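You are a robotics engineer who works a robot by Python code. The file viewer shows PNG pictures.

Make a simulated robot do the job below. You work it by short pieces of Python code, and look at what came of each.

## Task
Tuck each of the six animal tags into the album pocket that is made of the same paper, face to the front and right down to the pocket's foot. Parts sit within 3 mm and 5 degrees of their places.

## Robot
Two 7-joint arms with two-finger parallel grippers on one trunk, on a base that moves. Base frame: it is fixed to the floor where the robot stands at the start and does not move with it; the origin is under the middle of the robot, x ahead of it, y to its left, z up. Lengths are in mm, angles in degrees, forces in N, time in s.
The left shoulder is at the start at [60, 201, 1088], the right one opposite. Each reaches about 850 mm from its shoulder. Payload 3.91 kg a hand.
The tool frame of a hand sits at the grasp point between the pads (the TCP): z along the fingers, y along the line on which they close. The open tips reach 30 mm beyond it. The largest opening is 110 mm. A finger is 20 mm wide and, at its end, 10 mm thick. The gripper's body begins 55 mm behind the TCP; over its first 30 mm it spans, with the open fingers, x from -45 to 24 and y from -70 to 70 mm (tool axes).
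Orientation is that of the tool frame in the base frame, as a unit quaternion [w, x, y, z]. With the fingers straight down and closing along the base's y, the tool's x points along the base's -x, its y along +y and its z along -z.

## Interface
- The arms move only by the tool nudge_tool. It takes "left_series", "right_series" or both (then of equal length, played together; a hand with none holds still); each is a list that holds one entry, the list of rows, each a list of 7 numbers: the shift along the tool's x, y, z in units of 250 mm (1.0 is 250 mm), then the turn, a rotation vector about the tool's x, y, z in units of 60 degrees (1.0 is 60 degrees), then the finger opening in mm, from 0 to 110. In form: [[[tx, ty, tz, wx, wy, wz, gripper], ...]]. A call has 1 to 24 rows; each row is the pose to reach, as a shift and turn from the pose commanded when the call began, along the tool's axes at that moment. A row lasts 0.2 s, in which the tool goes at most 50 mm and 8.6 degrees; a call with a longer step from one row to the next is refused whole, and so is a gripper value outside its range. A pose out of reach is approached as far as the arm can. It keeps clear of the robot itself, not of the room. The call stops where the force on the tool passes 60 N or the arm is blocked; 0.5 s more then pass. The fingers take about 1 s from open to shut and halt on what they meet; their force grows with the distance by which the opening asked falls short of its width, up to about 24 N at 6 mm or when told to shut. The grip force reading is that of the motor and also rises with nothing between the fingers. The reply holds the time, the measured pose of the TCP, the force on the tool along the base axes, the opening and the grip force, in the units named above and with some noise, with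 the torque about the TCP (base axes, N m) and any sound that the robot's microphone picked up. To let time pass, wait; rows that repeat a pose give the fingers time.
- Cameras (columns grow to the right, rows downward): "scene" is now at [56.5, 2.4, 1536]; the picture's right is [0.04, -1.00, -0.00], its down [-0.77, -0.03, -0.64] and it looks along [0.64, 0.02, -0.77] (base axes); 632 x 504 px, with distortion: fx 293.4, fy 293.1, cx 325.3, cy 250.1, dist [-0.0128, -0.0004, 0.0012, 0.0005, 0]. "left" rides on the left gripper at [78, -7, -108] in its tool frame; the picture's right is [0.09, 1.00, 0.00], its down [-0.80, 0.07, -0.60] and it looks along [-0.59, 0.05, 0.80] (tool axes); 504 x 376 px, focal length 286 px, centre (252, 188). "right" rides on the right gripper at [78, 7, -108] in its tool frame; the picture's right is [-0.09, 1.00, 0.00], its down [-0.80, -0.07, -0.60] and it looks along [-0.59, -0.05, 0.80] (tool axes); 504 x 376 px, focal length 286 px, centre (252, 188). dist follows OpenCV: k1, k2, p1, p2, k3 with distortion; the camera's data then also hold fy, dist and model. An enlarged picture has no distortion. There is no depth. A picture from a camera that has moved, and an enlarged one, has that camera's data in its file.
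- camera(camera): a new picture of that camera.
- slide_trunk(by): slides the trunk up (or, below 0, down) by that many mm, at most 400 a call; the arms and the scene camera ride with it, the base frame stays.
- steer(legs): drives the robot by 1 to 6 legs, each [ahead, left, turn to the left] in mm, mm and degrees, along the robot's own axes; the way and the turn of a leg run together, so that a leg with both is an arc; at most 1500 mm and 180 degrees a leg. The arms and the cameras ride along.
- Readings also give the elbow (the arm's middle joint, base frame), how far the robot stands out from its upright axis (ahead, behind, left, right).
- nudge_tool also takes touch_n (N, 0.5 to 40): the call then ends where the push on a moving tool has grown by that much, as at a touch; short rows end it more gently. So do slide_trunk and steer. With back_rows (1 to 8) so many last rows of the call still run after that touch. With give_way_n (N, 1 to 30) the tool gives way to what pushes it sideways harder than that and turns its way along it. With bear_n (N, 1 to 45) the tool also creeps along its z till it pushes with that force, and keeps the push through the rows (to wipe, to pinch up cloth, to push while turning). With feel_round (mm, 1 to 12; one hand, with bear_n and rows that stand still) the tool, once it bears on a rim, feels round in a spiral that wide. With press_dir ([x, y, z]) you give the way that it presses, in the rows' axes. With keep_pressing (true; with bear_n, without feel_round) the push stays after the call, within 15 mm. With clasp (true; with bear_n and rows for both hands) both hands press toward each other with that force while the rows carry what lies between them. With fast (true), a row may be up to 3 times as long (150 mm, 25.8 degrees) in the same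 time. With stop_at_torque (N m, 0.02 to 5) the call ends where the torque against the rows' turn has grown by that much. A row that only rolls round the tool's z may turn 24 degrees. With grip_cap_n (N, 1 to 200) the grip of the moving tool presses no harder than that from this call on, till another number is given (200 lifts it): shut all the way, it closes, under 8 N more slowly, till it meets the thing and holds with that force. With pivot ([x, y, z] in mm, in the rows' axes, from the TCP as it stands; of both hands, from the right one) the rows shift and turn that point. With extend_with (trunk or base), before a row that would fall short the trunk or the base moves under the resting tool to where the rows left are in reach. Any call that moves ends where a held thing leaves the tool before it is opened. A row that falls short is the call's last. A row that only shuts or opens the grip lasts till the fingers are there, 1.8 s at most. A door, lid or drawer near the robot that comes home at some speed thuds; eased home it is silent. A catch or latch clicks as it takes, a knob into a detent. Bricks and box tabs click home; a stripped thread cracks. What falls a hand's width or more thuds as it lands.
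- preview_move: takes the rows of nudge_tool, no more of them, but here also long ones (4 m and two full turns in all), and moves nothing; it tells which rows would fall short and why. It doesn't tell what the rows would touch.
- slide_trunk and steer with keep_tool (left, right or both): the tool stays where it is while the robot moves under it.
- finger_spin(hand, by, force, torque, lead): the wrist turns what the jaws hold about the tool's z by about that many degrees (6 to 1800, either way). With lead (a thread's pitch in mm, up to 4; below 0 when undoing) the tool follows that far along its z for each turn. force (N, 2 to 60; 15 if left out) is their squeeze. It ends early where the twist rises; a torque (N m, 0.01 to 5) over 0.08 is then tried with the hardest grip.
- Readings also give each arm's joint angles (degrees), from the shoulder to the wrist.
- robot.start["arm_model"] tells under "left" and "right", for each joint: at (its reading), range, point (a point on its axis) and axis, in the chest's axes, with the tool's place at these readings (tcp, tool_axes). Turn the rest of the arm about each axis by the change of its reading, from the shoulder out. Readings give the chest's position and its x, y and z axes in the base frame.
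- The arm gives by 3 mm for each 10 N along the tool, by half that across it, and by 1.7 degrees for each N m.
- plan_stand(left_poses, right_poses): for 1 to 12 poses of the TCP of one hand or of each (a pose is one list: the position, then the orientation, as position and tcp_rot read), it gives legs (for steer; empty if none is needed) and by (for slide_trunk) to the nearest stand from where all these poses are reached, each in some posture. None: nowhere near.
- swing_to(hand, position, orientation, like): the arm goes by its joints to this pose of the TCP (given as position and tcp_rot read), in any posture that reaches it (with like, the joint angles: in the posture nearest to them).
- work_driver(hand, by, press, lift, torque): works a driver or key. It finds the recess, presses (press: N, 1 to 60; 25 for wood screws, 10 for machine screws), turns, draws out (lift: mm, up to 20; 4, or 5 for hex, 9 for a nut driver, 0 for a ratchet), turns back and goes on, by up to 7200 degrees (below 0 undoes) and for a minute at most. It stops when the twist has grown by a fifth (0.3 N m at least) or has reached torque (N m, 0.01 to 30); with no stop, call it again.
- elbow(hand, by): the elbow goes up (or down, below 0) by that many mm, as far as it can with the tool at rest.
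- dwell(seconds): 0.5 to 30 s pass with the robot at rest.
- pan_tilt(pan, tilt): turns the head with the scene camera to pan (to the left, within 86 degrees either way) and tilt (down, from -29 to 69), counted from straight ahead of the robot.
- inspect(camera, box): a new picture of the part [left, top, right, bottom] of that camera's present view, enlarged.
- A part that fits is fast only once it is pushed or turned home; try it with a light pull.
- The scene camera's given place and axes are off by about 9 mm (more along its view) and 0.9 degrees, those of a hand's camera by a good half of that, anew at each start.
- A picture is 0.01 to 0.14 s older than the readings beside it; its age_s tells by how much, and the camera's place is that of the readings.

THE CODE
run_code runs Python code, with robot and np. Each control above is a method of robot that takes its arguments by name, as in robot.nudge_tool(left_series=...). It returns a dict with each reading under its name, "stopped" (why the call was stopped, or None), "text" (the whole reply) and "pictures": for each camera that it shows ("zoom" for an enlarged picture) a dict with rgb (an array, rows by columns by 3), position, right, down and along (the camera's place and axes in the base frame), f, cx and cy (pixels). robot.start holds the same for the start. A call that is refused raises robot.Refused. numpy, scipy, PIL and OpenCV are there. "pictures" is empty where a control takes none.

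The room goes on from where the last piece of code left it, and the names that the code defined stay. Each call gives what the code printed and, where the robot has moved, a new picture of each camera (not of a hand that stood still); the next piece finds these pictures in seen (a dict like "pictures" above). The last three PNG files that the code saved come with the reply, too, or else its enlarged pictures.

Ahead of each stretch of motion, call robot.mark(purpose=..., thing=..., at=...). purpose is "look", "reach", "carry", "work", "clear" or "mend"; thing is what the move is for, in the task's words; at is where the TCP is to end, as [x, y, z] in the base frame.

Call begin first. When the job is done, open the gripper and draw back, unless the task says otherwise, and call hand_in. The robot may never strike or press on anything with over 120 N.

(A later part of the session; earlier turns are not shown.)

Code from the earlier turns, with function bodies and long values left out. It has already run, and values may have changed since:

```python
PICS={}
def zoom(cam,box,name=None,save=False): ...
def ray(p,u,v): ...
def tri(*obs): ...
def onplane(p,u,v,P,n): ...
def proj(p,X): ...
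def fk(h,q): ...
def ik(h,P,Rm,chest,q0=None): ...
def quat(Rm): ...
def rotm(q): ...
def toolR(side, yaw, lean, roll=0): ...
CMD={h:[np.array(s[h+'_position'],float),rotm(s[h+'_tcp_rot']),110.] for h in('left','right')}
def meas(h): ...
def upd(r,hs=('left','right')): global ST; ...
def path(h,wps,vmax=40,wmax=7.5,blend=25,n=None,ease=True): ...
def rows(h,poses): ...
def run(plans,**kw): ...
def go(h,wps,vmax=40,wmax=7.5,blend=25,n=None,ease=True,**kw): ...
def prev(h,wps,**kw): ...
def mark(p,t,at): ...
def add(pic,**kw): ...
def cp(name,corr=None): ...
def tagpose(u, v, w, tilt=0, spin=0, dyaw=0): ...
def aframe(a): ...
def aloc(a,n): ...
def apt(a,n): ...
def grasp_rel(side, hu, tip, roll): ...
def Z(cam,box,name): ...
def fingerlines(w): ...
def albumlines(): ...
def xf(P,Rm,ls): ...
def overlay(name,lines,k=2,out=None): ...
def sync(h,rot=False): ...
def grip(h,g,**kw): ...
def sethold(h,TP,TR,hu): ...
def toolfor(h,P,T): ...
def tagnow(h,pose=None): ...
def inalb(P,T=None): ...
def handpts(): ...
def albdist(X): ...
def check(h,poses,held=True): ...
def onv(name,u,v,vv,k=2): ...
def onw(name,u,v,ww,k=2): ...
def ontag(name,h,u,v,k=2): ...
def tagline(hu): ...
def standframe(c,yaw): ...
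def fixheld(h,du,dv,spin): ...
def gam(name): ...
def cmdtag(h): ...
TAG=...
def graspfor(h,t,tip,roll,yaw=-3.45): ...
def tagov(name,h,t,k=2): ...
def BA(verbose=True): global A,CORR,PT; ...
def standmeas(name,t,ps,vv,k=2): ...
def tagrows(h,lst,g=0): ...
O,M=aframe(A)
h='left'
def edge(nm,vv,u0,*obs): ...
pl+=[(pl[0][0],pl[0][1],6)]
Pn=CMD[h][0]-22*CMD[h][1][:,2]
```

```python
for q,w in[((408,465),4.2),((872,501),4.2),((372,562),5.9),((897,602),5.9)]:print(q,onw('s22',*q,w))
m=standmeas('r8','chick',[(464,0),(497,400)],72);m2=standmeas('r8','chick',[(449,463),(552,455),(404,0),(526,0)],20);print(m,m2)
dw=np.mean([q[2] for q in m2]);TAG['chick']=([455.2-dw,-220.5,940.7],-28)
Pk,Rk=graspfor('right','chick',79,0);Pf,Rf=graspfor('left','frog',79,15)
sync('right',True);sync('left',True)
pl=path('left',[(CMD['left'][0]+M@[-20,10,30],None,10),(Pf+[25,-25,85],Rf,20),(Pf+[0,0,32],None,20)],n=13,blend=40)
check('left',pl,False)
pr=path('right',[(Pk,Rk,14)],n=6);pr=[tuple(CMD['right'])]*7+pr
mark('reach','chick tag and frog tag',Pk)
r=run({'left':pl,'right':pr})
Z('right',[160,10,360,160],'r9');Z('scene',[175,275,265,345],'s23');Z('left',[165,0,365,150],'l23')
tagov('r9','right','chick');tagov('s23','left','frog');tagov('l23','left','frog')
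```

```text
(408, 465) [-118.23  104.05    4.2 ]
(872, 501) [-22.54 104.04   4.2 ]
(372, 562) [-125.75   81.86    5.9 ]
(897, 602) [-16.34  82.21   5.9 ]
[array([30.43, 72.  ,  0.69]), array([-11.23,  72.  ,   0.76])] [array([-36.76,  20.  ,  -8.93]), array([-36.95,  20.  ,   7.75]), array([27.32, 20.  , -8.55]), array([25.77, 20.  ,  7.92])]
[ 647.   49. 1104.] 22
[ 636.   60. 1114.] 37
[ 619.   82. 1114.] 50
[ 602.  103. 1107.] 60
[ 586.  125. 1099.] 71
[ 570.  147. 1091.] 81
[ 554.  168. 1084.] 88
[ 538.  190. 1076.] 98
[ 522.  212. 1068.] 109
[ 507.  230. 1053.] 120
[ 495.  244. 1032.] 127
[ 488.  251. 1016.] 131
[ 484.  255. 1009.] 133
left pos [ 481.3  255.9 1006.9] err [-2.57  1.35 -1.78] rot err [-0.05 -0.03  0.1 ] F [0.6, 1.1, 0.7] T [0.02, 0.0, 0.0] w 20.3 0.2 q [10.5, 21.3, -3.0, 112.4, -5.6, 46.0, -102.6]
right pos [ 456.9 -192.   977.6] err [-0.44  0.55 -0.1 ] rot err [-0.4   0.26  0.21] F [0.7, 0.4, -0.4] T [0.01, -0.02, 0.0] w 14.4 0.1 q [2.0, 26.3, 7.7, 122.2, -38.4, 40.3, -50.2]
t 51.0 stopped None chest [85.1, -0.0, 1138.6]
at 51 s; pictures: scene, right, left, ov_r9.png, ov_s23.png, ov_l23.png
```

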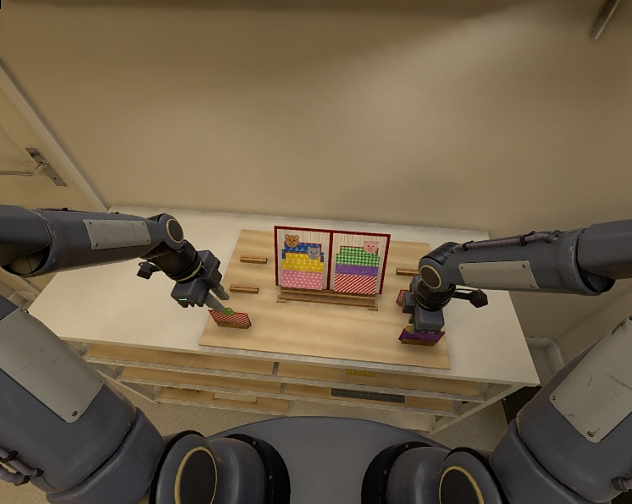

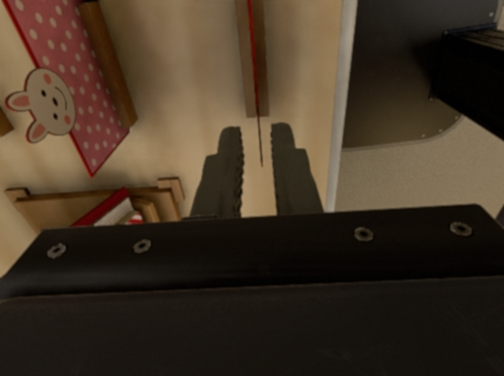

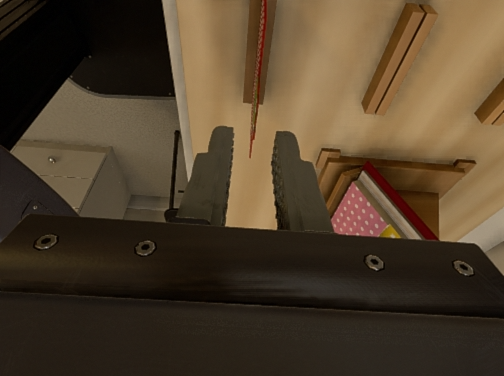

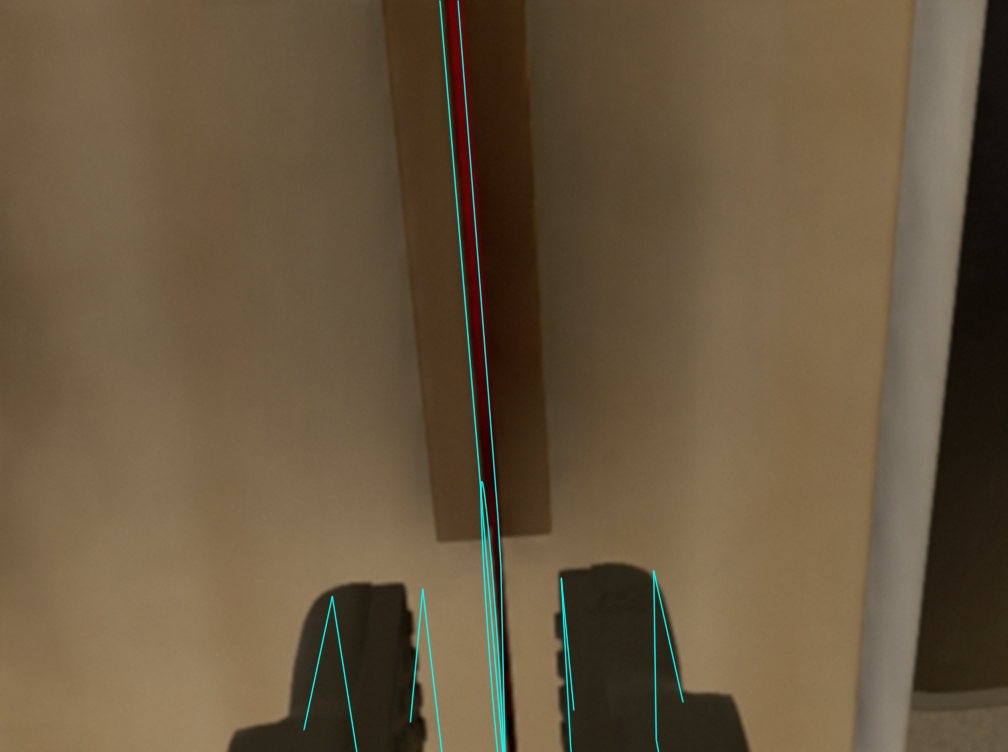

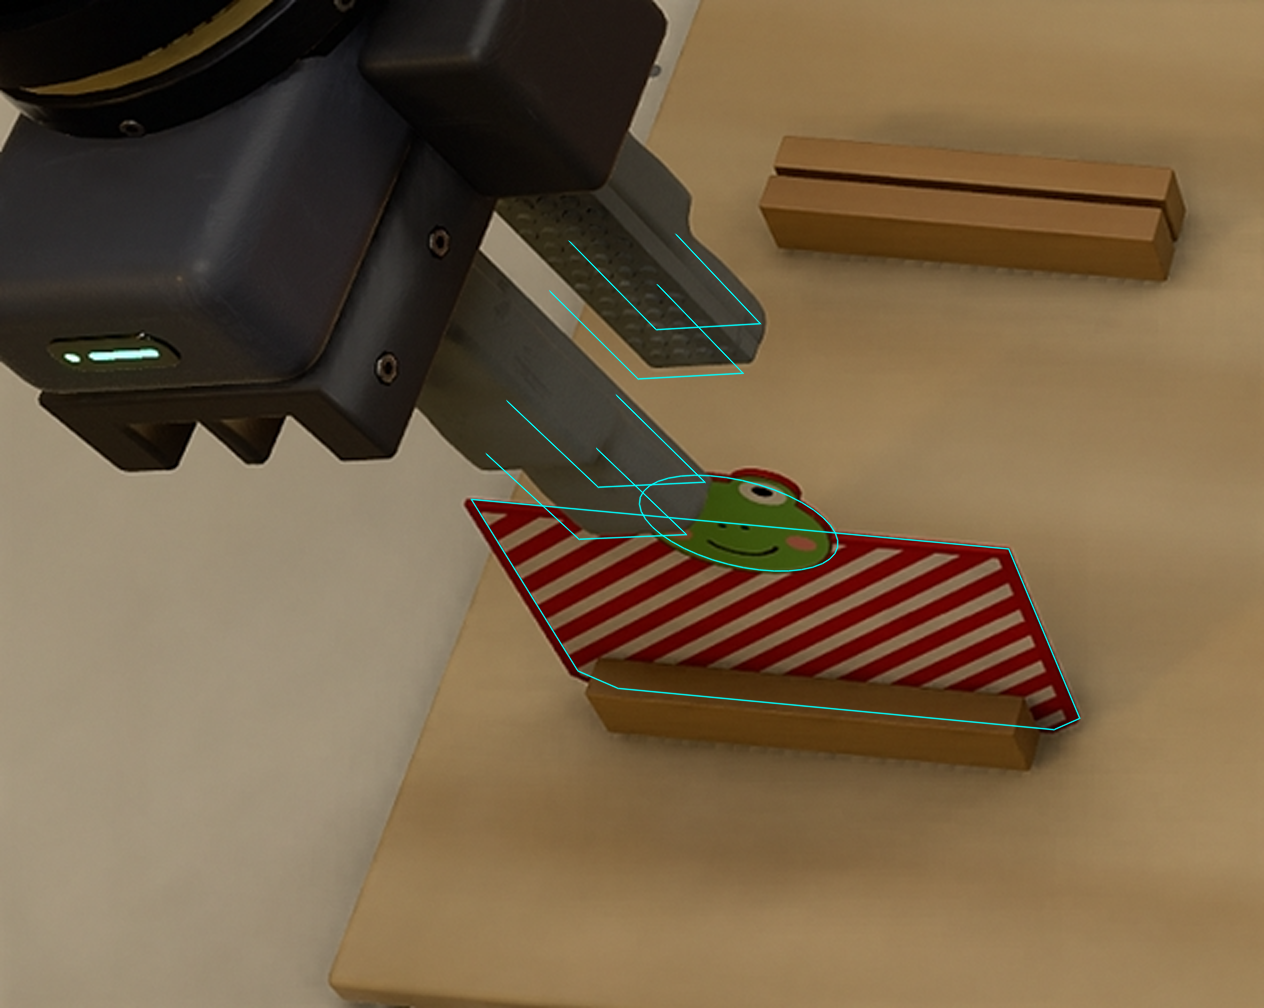

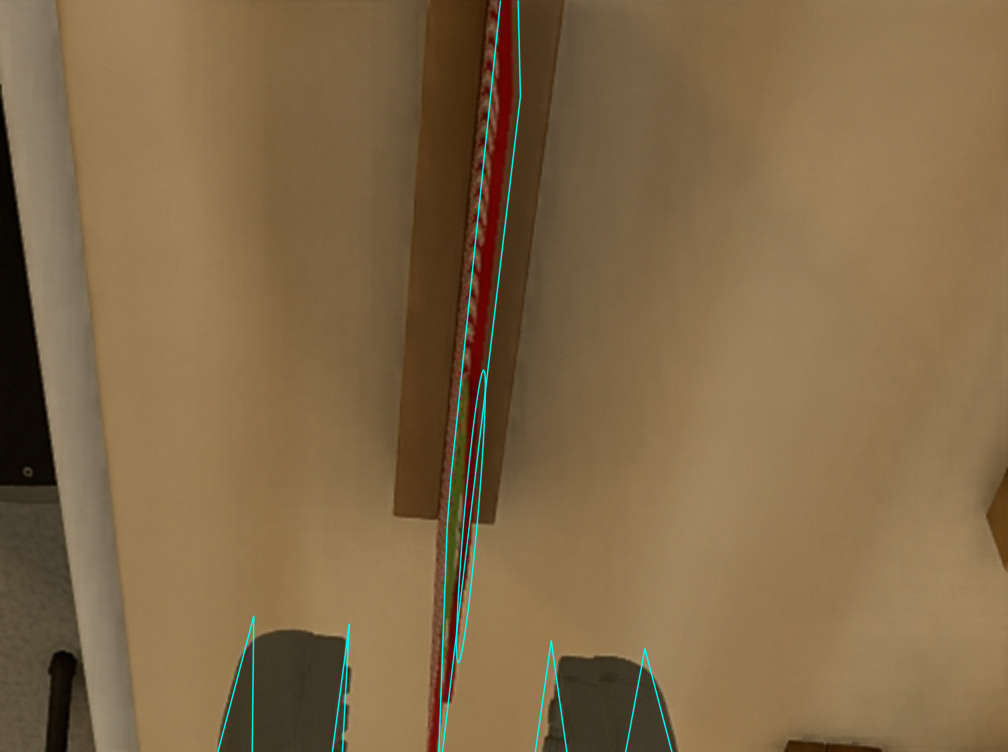

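```python
h='right'
P1=meas(h)[0]
mark('reach','chick tag',CMD[h][0])
r=grip(h,0)
sethold(h,*standframe(TAG['chick'][0],-3.45),-28)
wps=[(CMD[h][0]+[0,0,68],None,0),(*toolfor(h,*tagpose(105,75,70,17)),0),(*toolfor(h,*tagpose(76,97,20,11)),0),(*toolfor(h,*tagpose(70.9,89,6.8,10)),0)]
pl=path(h,wps,vmax=25,blend=30);check(h,pl)
BN=np.vstack(xf(*standframe(TAG['bunny'][0],-3.45),[np.array([[u,v,0] for u in np.linspace(-47.5,47.5,20) for v in np.linspace(0,72,15)]+[[u,103,0] for u in(-12,12)])]))
for P,Rm,_ in pl:
    tp,T=tagnow(h,(P,Rm));X=tp+np.array([[u,v,0] for u in np.linspace(-47.5,47.5,20) for v in(0,36,72)])@T.T;X=np.vstack([X,P+handpts()@Rm.T])
    print(round(np.linalg.norm(X[:,None]-BN[None],axis=2).min()),end=' ')
```

```text
right pos [ 456.7 -191.8  978. ] err [-0.64  0.75  0.3 ] rot err [-0.48  0.34  0.13] F [0.1, -0.2, 0.1] T [0.03, 0.03, -0.04] w 0.2 23.0 q [2.0, 26.3, 7.8, 122.1, -38.3, 40.5, -50.3]
t 51.7 stopped None chest [85.0, -0.0, 1138.6]
held [-28.71 109.3    0.  ] -0.49626434680709886 tip [-28.45  79.3    0.  ]
[ 457. -193.  986.] 99 [ 456. -220.  876.] 120
[ 457. -193. 1002.] 106 [ 456. -220.  893.] 120
[ 458. -192. 1027.] 119 [ 456. -219.  917.] 123
[ 466. -182. 1048.] 119 [ 463. -210.  938.] 119
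[ 481. -166. 1059.] 111 [ 476. -193.  949.] 107
[ 496. -148. 1067.] 102 [ 489. -176.  958.] 95
[ 511. -130. 1075.] 96 [ 501. -158.  966.] 86
[ 526. -113. 1084.] 93 [ 514. -141.  975.] 79
[ 541.  -95. 1092.] 91 [ 527. -123.  983.] 72
[ 557.  -78. 1100.] 86 [ 541. -106.  991.] 63
[ 578.  -65. 1103.] 71 [558. -92. 995.] 50
[ 600.  -55. 1103.] 52 [577. -83. 996.] 34
[ 624.  -47. 1102.] 32 [597. -74. 995.] 17
[ 637.  -42. 1094.] 18 [608. -69. 988.] 4
[ 642.  -39. 1088.] 11 [612. -66. 982.] 0
78 93 97 97 86 76 63 56 58 62 68 75 86 90 90
at 52 s; pictures: scene, right
```

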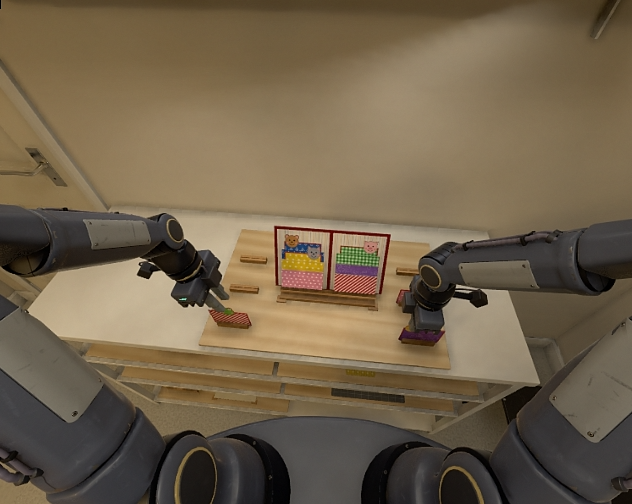

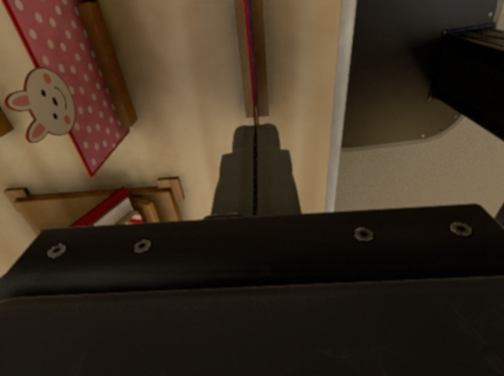

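```python
mark('carry','chick tag',pl[-1][0])
r=run({h:pl});print(inalb(*tagnow(h)))
Z('right',[206,0,290,63],'r10');gam('r10');Z('right',[210,62,300,129],'r11');gam('r11');Z('scene',[318,216,398,286],'s24');gam('s24')
```

```text
right pos [ 641.2  -37.7 1087.6] err [-0.52  1.77 -0.36] rot err [-0.35 -0.14  0.03] F [0.2, -0.4, -0.3] T [0.0, -0.02, 0.02] w 0.2 22.9 q [-14.4, 58.7, 14.9, 49.8, -24.0, 95.2, -56.8]
t 55.7 stopped None chest [86.4, 0.7, 1139.9]
(array([69.81, 88.63,  6.97]), array([-0.05, 10.16,  0.33]))
at 56 s; pictures: scene, right, r10.png, r11.png, s24.png
```

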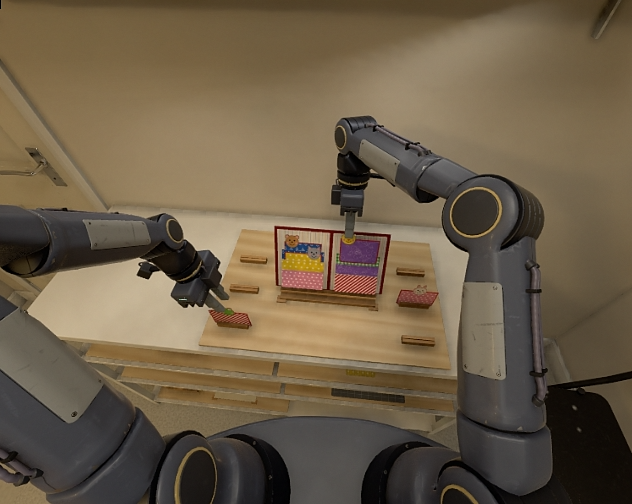

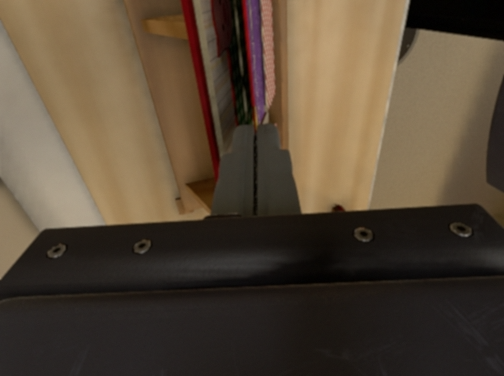

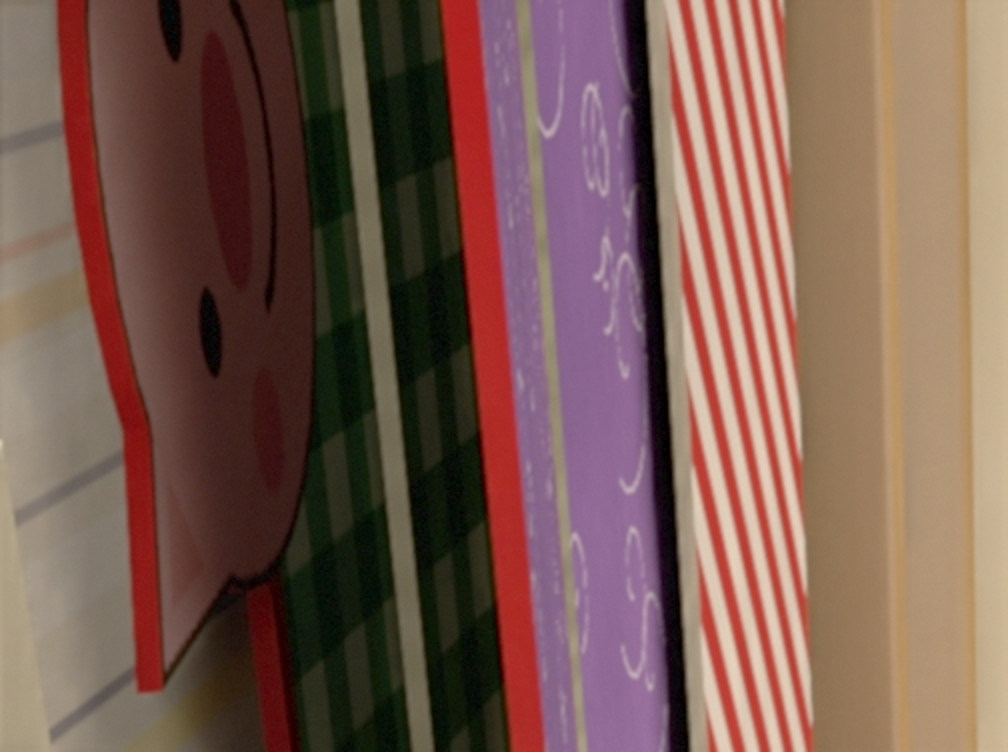

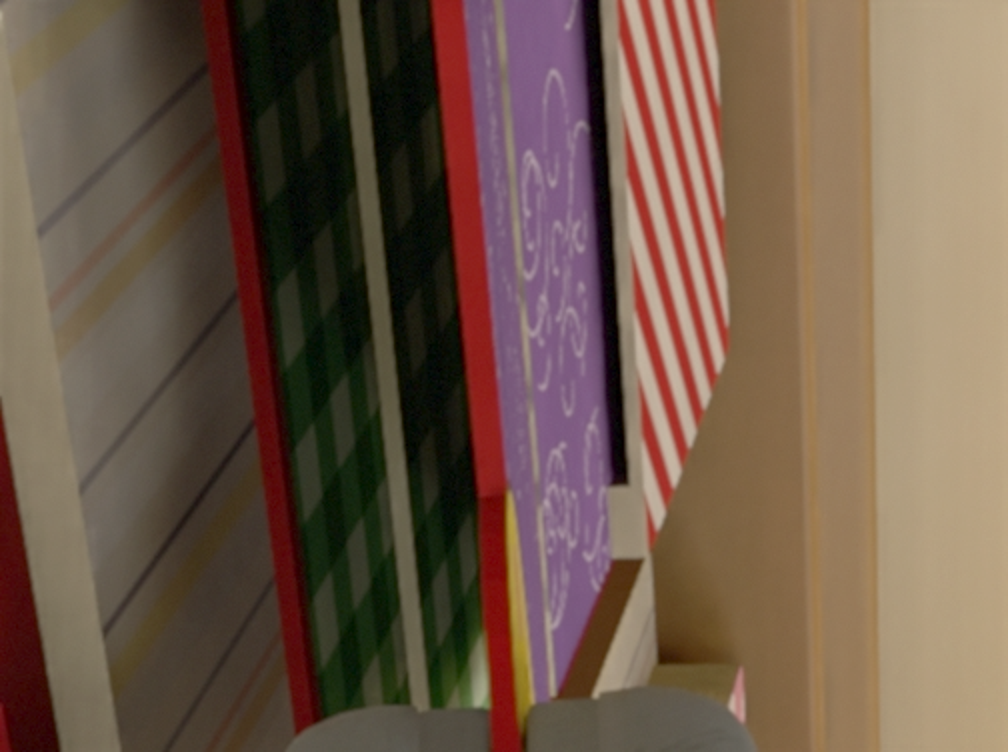

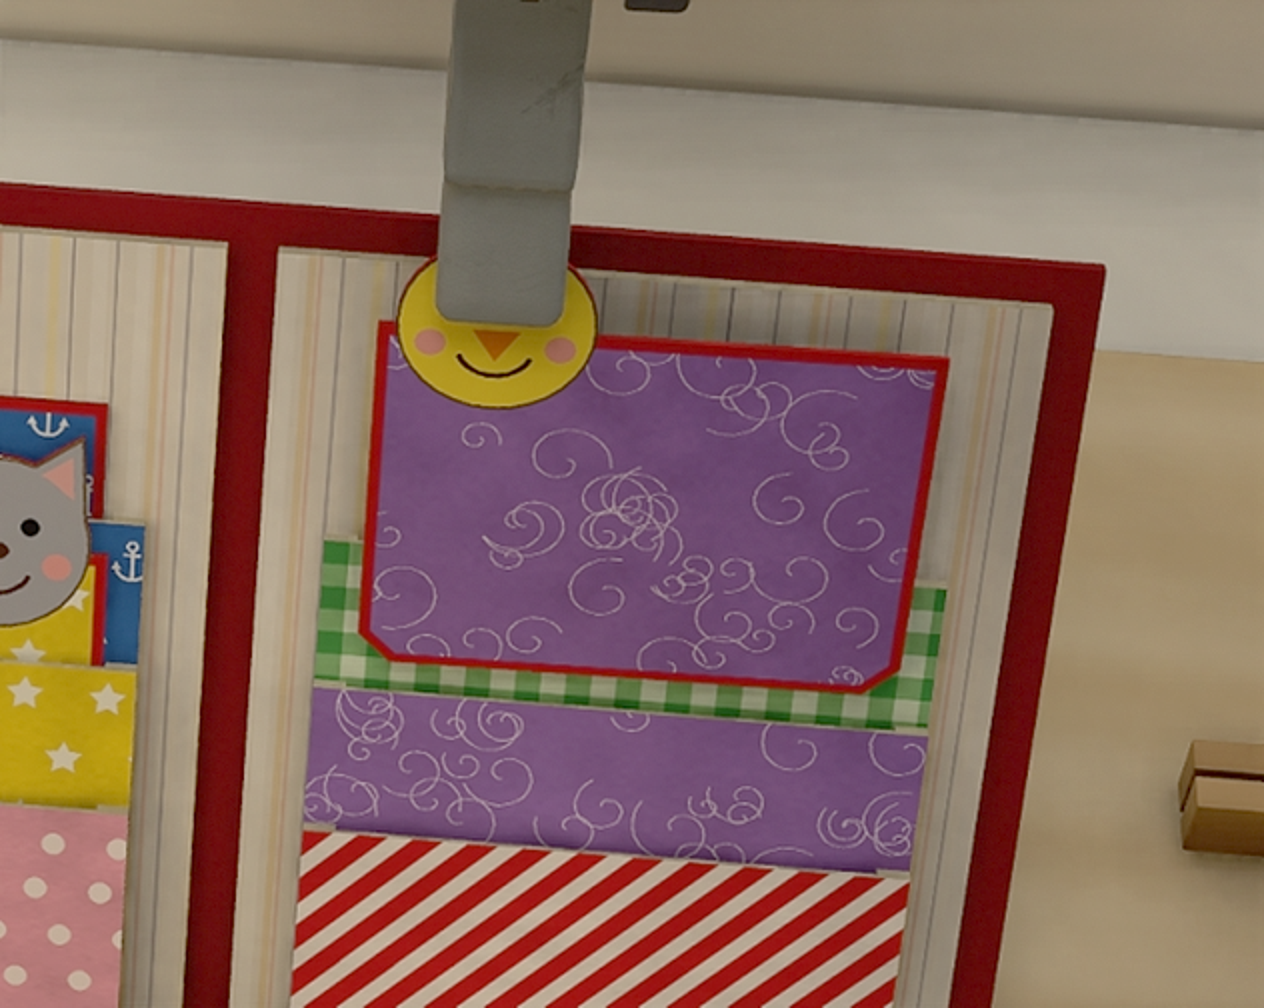

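```python
for q,w in[((378,321),19.5),((950,358),19.5),((359,631),8),((900,669),8),((386,660),7),((861,694),7),((313,687),5.9),((928,735),5.9)]:print(q,onw('s24',*q,w))
vb=onw('s24',623,677,7)[1]
edge('tag',vb,71,('r10',517,0),('r10',575,752),('r11',495,0),('r11',545,640))
edge('purple',81.8,71,('r10',528,0),('r10',584,752),('r11',503,0),('r11',552,640))
edge('tagtop',vb+71,71,('r10',478,0),('r10',544,752),('r11',465,0),('r11',506,480))
edge('red',54,71,('r10',665,0),('r10',708,752),('r11',619,0),('r11',649,558))
edge('green',109.6,71,('r10',357,0),('r10',433,752),('r11',359,0),('r11',429,705))
print(vb,cmdtag(h))
```

```text
(378, 321) [ 22.48 159.32  19.5 ]
(950, 358) [118.16 160.39  19.5 ]
(359, 631) [23.15 94.75  8.  ]
(900, 669) [118.56  95.68   8.  ]
(386, 660) [28.32 88.88  7.  ]
(861, 694) [112.5   89.61   7.  ]
(313, 687) [15.68 81.71  5.9 ]
(928, 735) [125.34  81.92   5.9 ]
tag w at centre 7.97 slope -0.08 deg u [104.  67.  67.  24.] res [ 0.01 -0.14  0.11  0.01]
purple w at centre 7.00 slope -0.02 deg u [104.  65.  66.  21.] res [ 0.03 -0.14  0.08  0.03]
tagtop w at centre 21.33 slope -0.32 deg u [107.  81.  82.  61.] res [-0.01 -0.06  0.07 -0.01]
red w at centre 10.03 slope 0.04 deg u [103.  59.  60.  17.] res [-0.03 -0.07  0.13 -0.03]
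green w at centre 4.14 slope 0.06 deg u [106.  71.  72.  28.] res [-0.02 -0.02  0.06 -0.02]
89.23879710762212 (array([70.9, 89. ,  6.8]), array([ 0., 10.,  0.]))
at 56 s; pictures: none, as the robot has not moved
```

```python
pl=tagrows(h,[(70.9,87.5,5.4,9.8,-.2,-.05),(70.8,85.5,4.1,9.5,-.45,-.1),(70.8,83.5,3.9,9.4,-.45,-.1),(70.8,81.3,3.9,9.4,-.45,-.1),(70.8,79,3.9,9.3,-.45,-.1),(70.8,77.3,3.9,9.1,-.45,-.1)])
mark('carry','chick tag',pl[-1][0])
r=run({h:pl},touch_n=3);print(inalb(*tagnow(h)))
Z('right',[206,0,290,63],'r12');gam('r12');Z('right',[180,62,310,159],'r13');gam('r13');Z('scene',[318,216,398,286],'s25');gam('s25')
```

```text
right pos [ 640.3  -39.5 1075.5] err [-0.82  0.67 -0.37] rot err [-0.41  0.28  0.36] F [-0.4, -0.1, -0.7] T [0.0, -0.01, -0.01] w 0.2 23.1 q [-13.6, 59.6, 15.0, 50.3, -23.6, 94.6, -57.1]
t 57.2 stopped None chest [86.5, 0.7, 1139.9]
(array([71.16, 76.8 ,  4.93]), array([0.13, 8.84, 0.1 ]))
at 57 s; pictures: scene, right, r12.png, r13.png, s25.png
```

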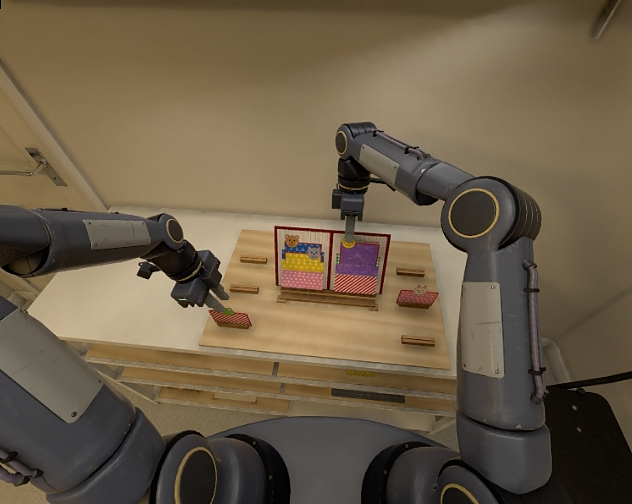

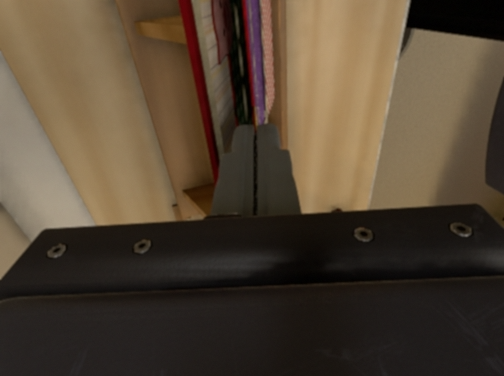

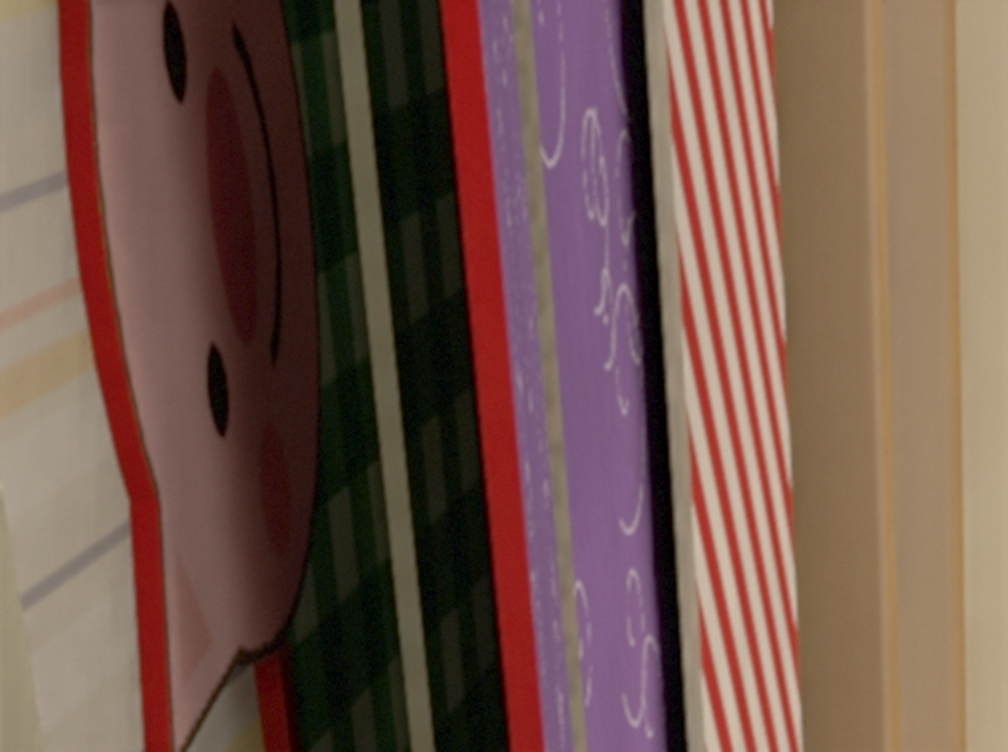

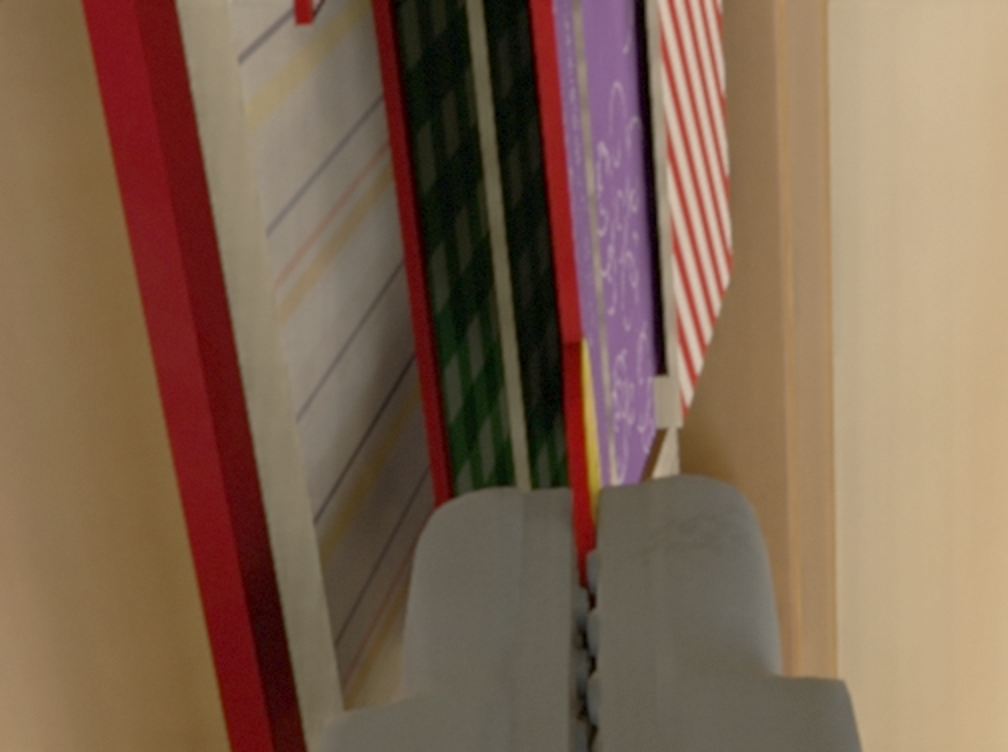

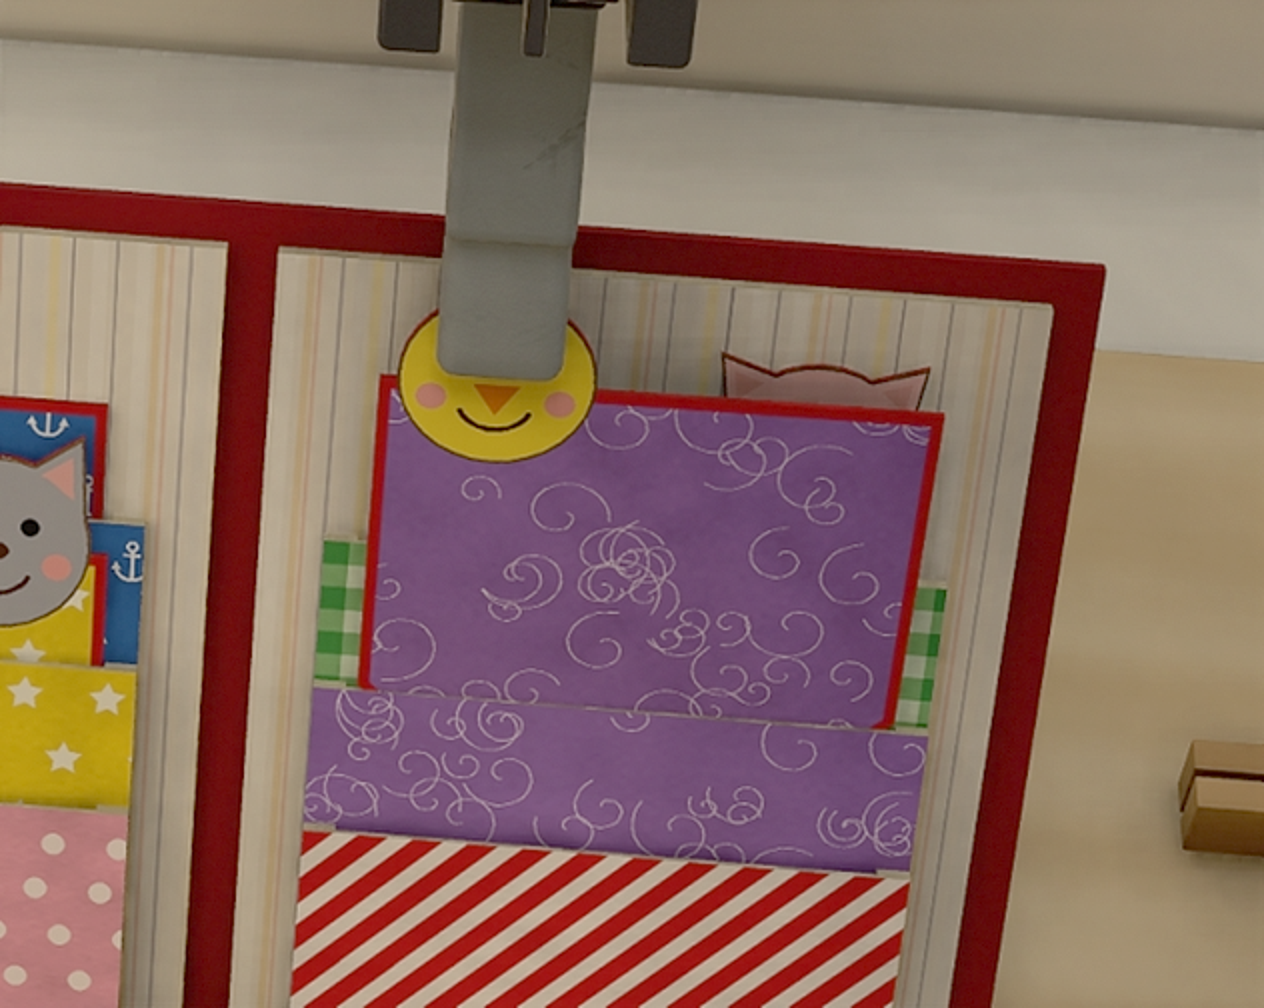

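```python
def release(h,name,up=22):
    Pn=CMD[h][0]-up*CMD[h][1][:,2]
    mark('clear',name,Pn)
    grip(h,6)
    return go(h,[(Pn,None,6)],n=4 if up<26 else 5)
r=release(h,'chick tag',24)
Z('scene',[318,218,398,298],'s26');gam('s26')
```

```text
right pos [ 641.2  -38.9 1076.5] err [0.08 1.27 0.63] rot err [-0.01  0.19  0.31] F [0.1, -0.5, 0.4] T [0.03, -0.05, 0.02] w 6.3 0.3 q [-13.3, 59.5, 15.1, 50.3, -23.3, 94.4, -57.3]
t 58.4 stopped None chest [86.6, 0.7, 1139.9]
right pos [ 647.7  -39.6 1099. ] err [0.01 0.92 0.05] rot err [0.15 0.18 0.28] F [-0.1, 0.2, 0.3] T [0.0, -0.01, -0.01] w 6.3 0.1 q [-14.3, 59.8, 15.1, 45.4, -23.2, 98.8, -58.2]
t 59.7 stopped None chest [86.3, 0.6, 1139.9]
at 60 s; pictures: scene, right, s26.png
```

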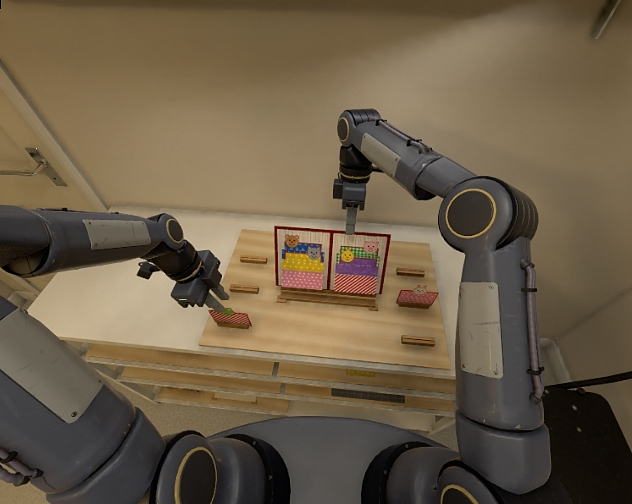

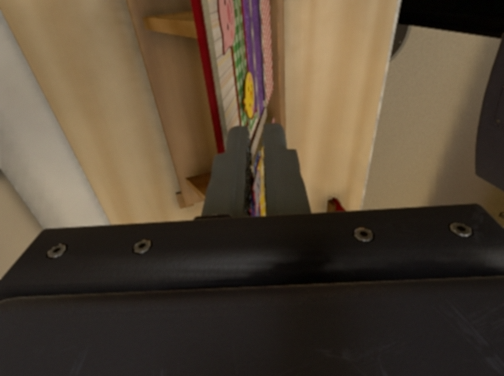

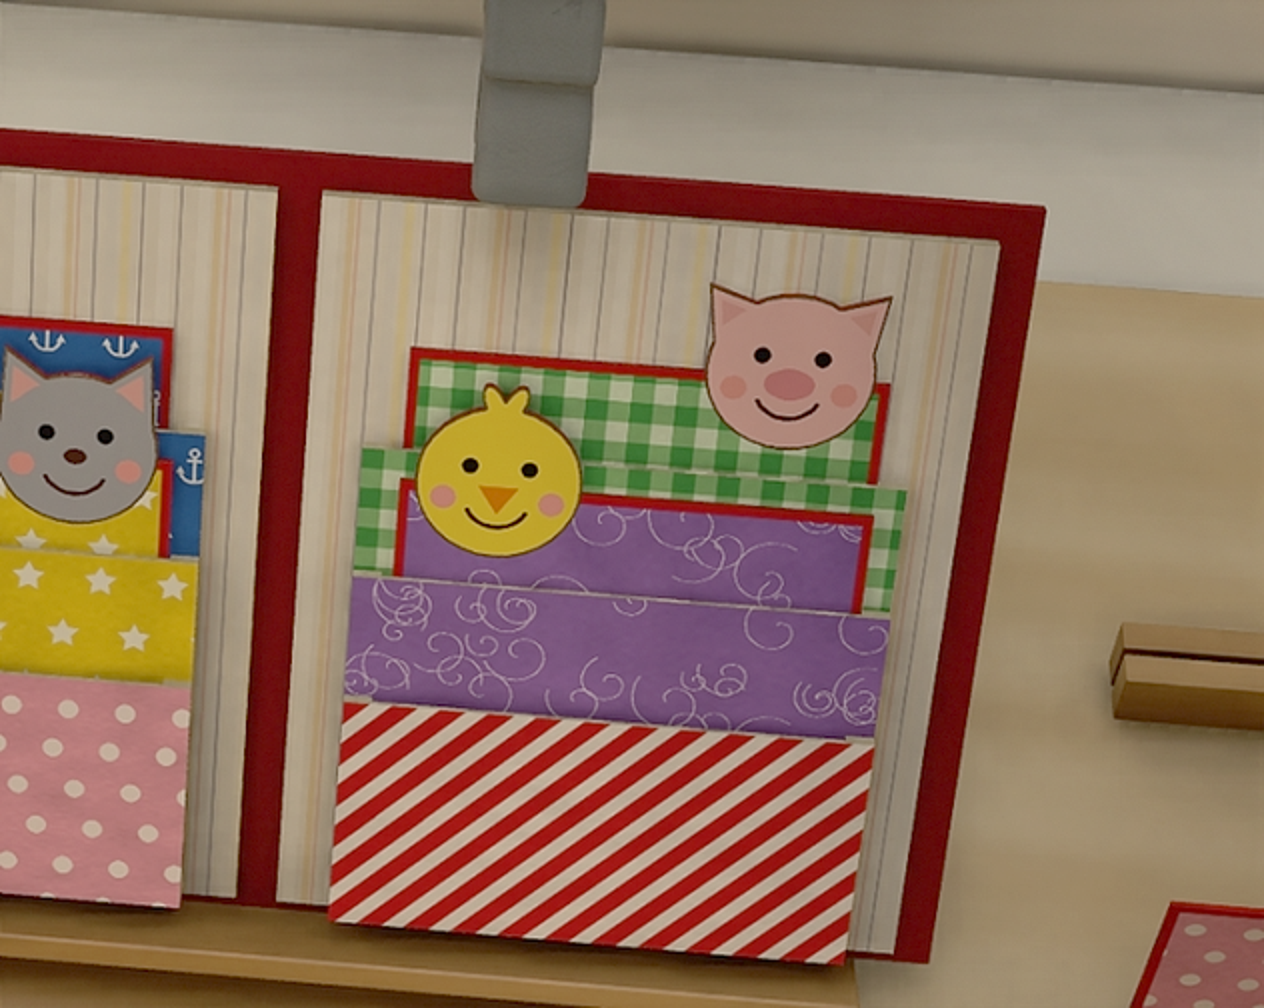

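```python
for q,w in[((400,478),4.2),((873,516),4.2),((352,576),5.9),((890,618),5.9)]:print(q,onw('s26',*q,w))
m2=standmeas('l23','frog',[(393,516),(495,523),(429,0),(565,0)],20);print(m2,standmeas('l23','frog',[(507,95),(475,370)],72))
Pm,Rm=PICS['l23']['tool'];yo=(Rm.T@(onplane(cp('l23'),453.5/2,647.5/2,Pm+9.5*Rm[:,0],Rm[:,0])-Pm));print('tip seen at',yo,Pm,meas('left')[0])
dw=np.mean([q[2] for q in m2]);TAG['frog']=([483.4-dw-yo[1],247,940.7],0);print(TAG['frog'])
Pf,Rf=graspfor('left','frog',79,15);Pb,Rb=graspfor('right','bunny',79,15)
CMD['left'][0],CMD['left'][1]=Pm,Rm;sync('right',True)
pr=path('right',[(CMD['right'][0]+M@[25,14,28],None,10),(Pb+[12,22,105],Rb,20),(Pb+[0,0,40],None,20)],n=13,blend=40)
check('right',pr,False)
pl=path('left',[(Pf,Rf,14)],n=6);pl=[tuple(CMD['left'])]*7+pl
assert min(albdist(P+handpts()@R_.T) for P,R_,_ in pr)>15
mark('reach','frog tag and rabbit tag',Pf)
r=run({'left':pl,'right':pr})
Z('right',[160,10,360,160],'r14');Z('scene',[175,275,265,345],'s27');Z('left',[165,0,365,150],'l24')
tagov('r14','right','bunny');tagov('s27','left','frog');tagov('l24','left','frog')
```

```text
(400, 478) [ 23.9 103.9   4.2]
(873, 516) [119.29 103.68   4.2 ]
(352, 576) [15.62 81.55  5.9 ]
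(890, 618) [125.27  81.76   5.9 ]
[array([36.69, 20.  ,  9.45]), array([36.31, 20.  , -7.27]), array([-37.7 ,  20.  ,   9.47]), array([-39.26,  20.  ,  -7.15])] [array([-47.46,  72.  ,   1.23]), array([-19.34,  72.  ,   1.35])]
tip seen at [ 9.5   0.43 27.4 ] [ 481.3  255.9 1006.9] [ 481.5  256.3 1007.2]
([np.float64(481.84512307427275), 247, 940.7], 0)
[ 643.  -44. 1104.] 21
[ 635.  -54. 1114.] 33
[ 623.  -74. 1120.] 44
[ 615.  -96. 1114.] 44
[ 607. -118. 1108.] 45
[ 599. -140. 1102.] 47
[ 590. -162. 1096.] 51
[ 582. -183. 1090.] 60
[ 575. -204. 1079.] 72
[ 568. -218. 1061.] 80
[ 564. -227. 1039.] 78
[ 561. -232. 1024.] 74
[ 560. -235. 1017.] 74
left pos [484.4 254.5 976.4] err [ 2.09 -0.25 -0.28] rot err [-0.11  0.04  0.01] F [0.3, -0.3, -0.5] T [-0.01, 0.02, 0.0] w 14.0 0.0 q [11.8, 25.5, -3.0, 113.3, -5.7, 40.9, -103.5]
right pos [ 558.8 -234.5 1017.1] err [-0.73  0.15  0.42] rot err [-0.12  0.07 -0.14] F [0.3, 0.2, 0.7] T [0.02, 0.03, 0.01] w 19.2 0.1 q [20.0, 30.4, 16.5, 98.5, -17.0, 51.9, -81.8]
t 63.2 stopped None chest [87.0, 0.2, 1138.4]
at 63 s; pictures: scene, right, left, ov_r14.png, ov_s27.png, ov_l24.png
```

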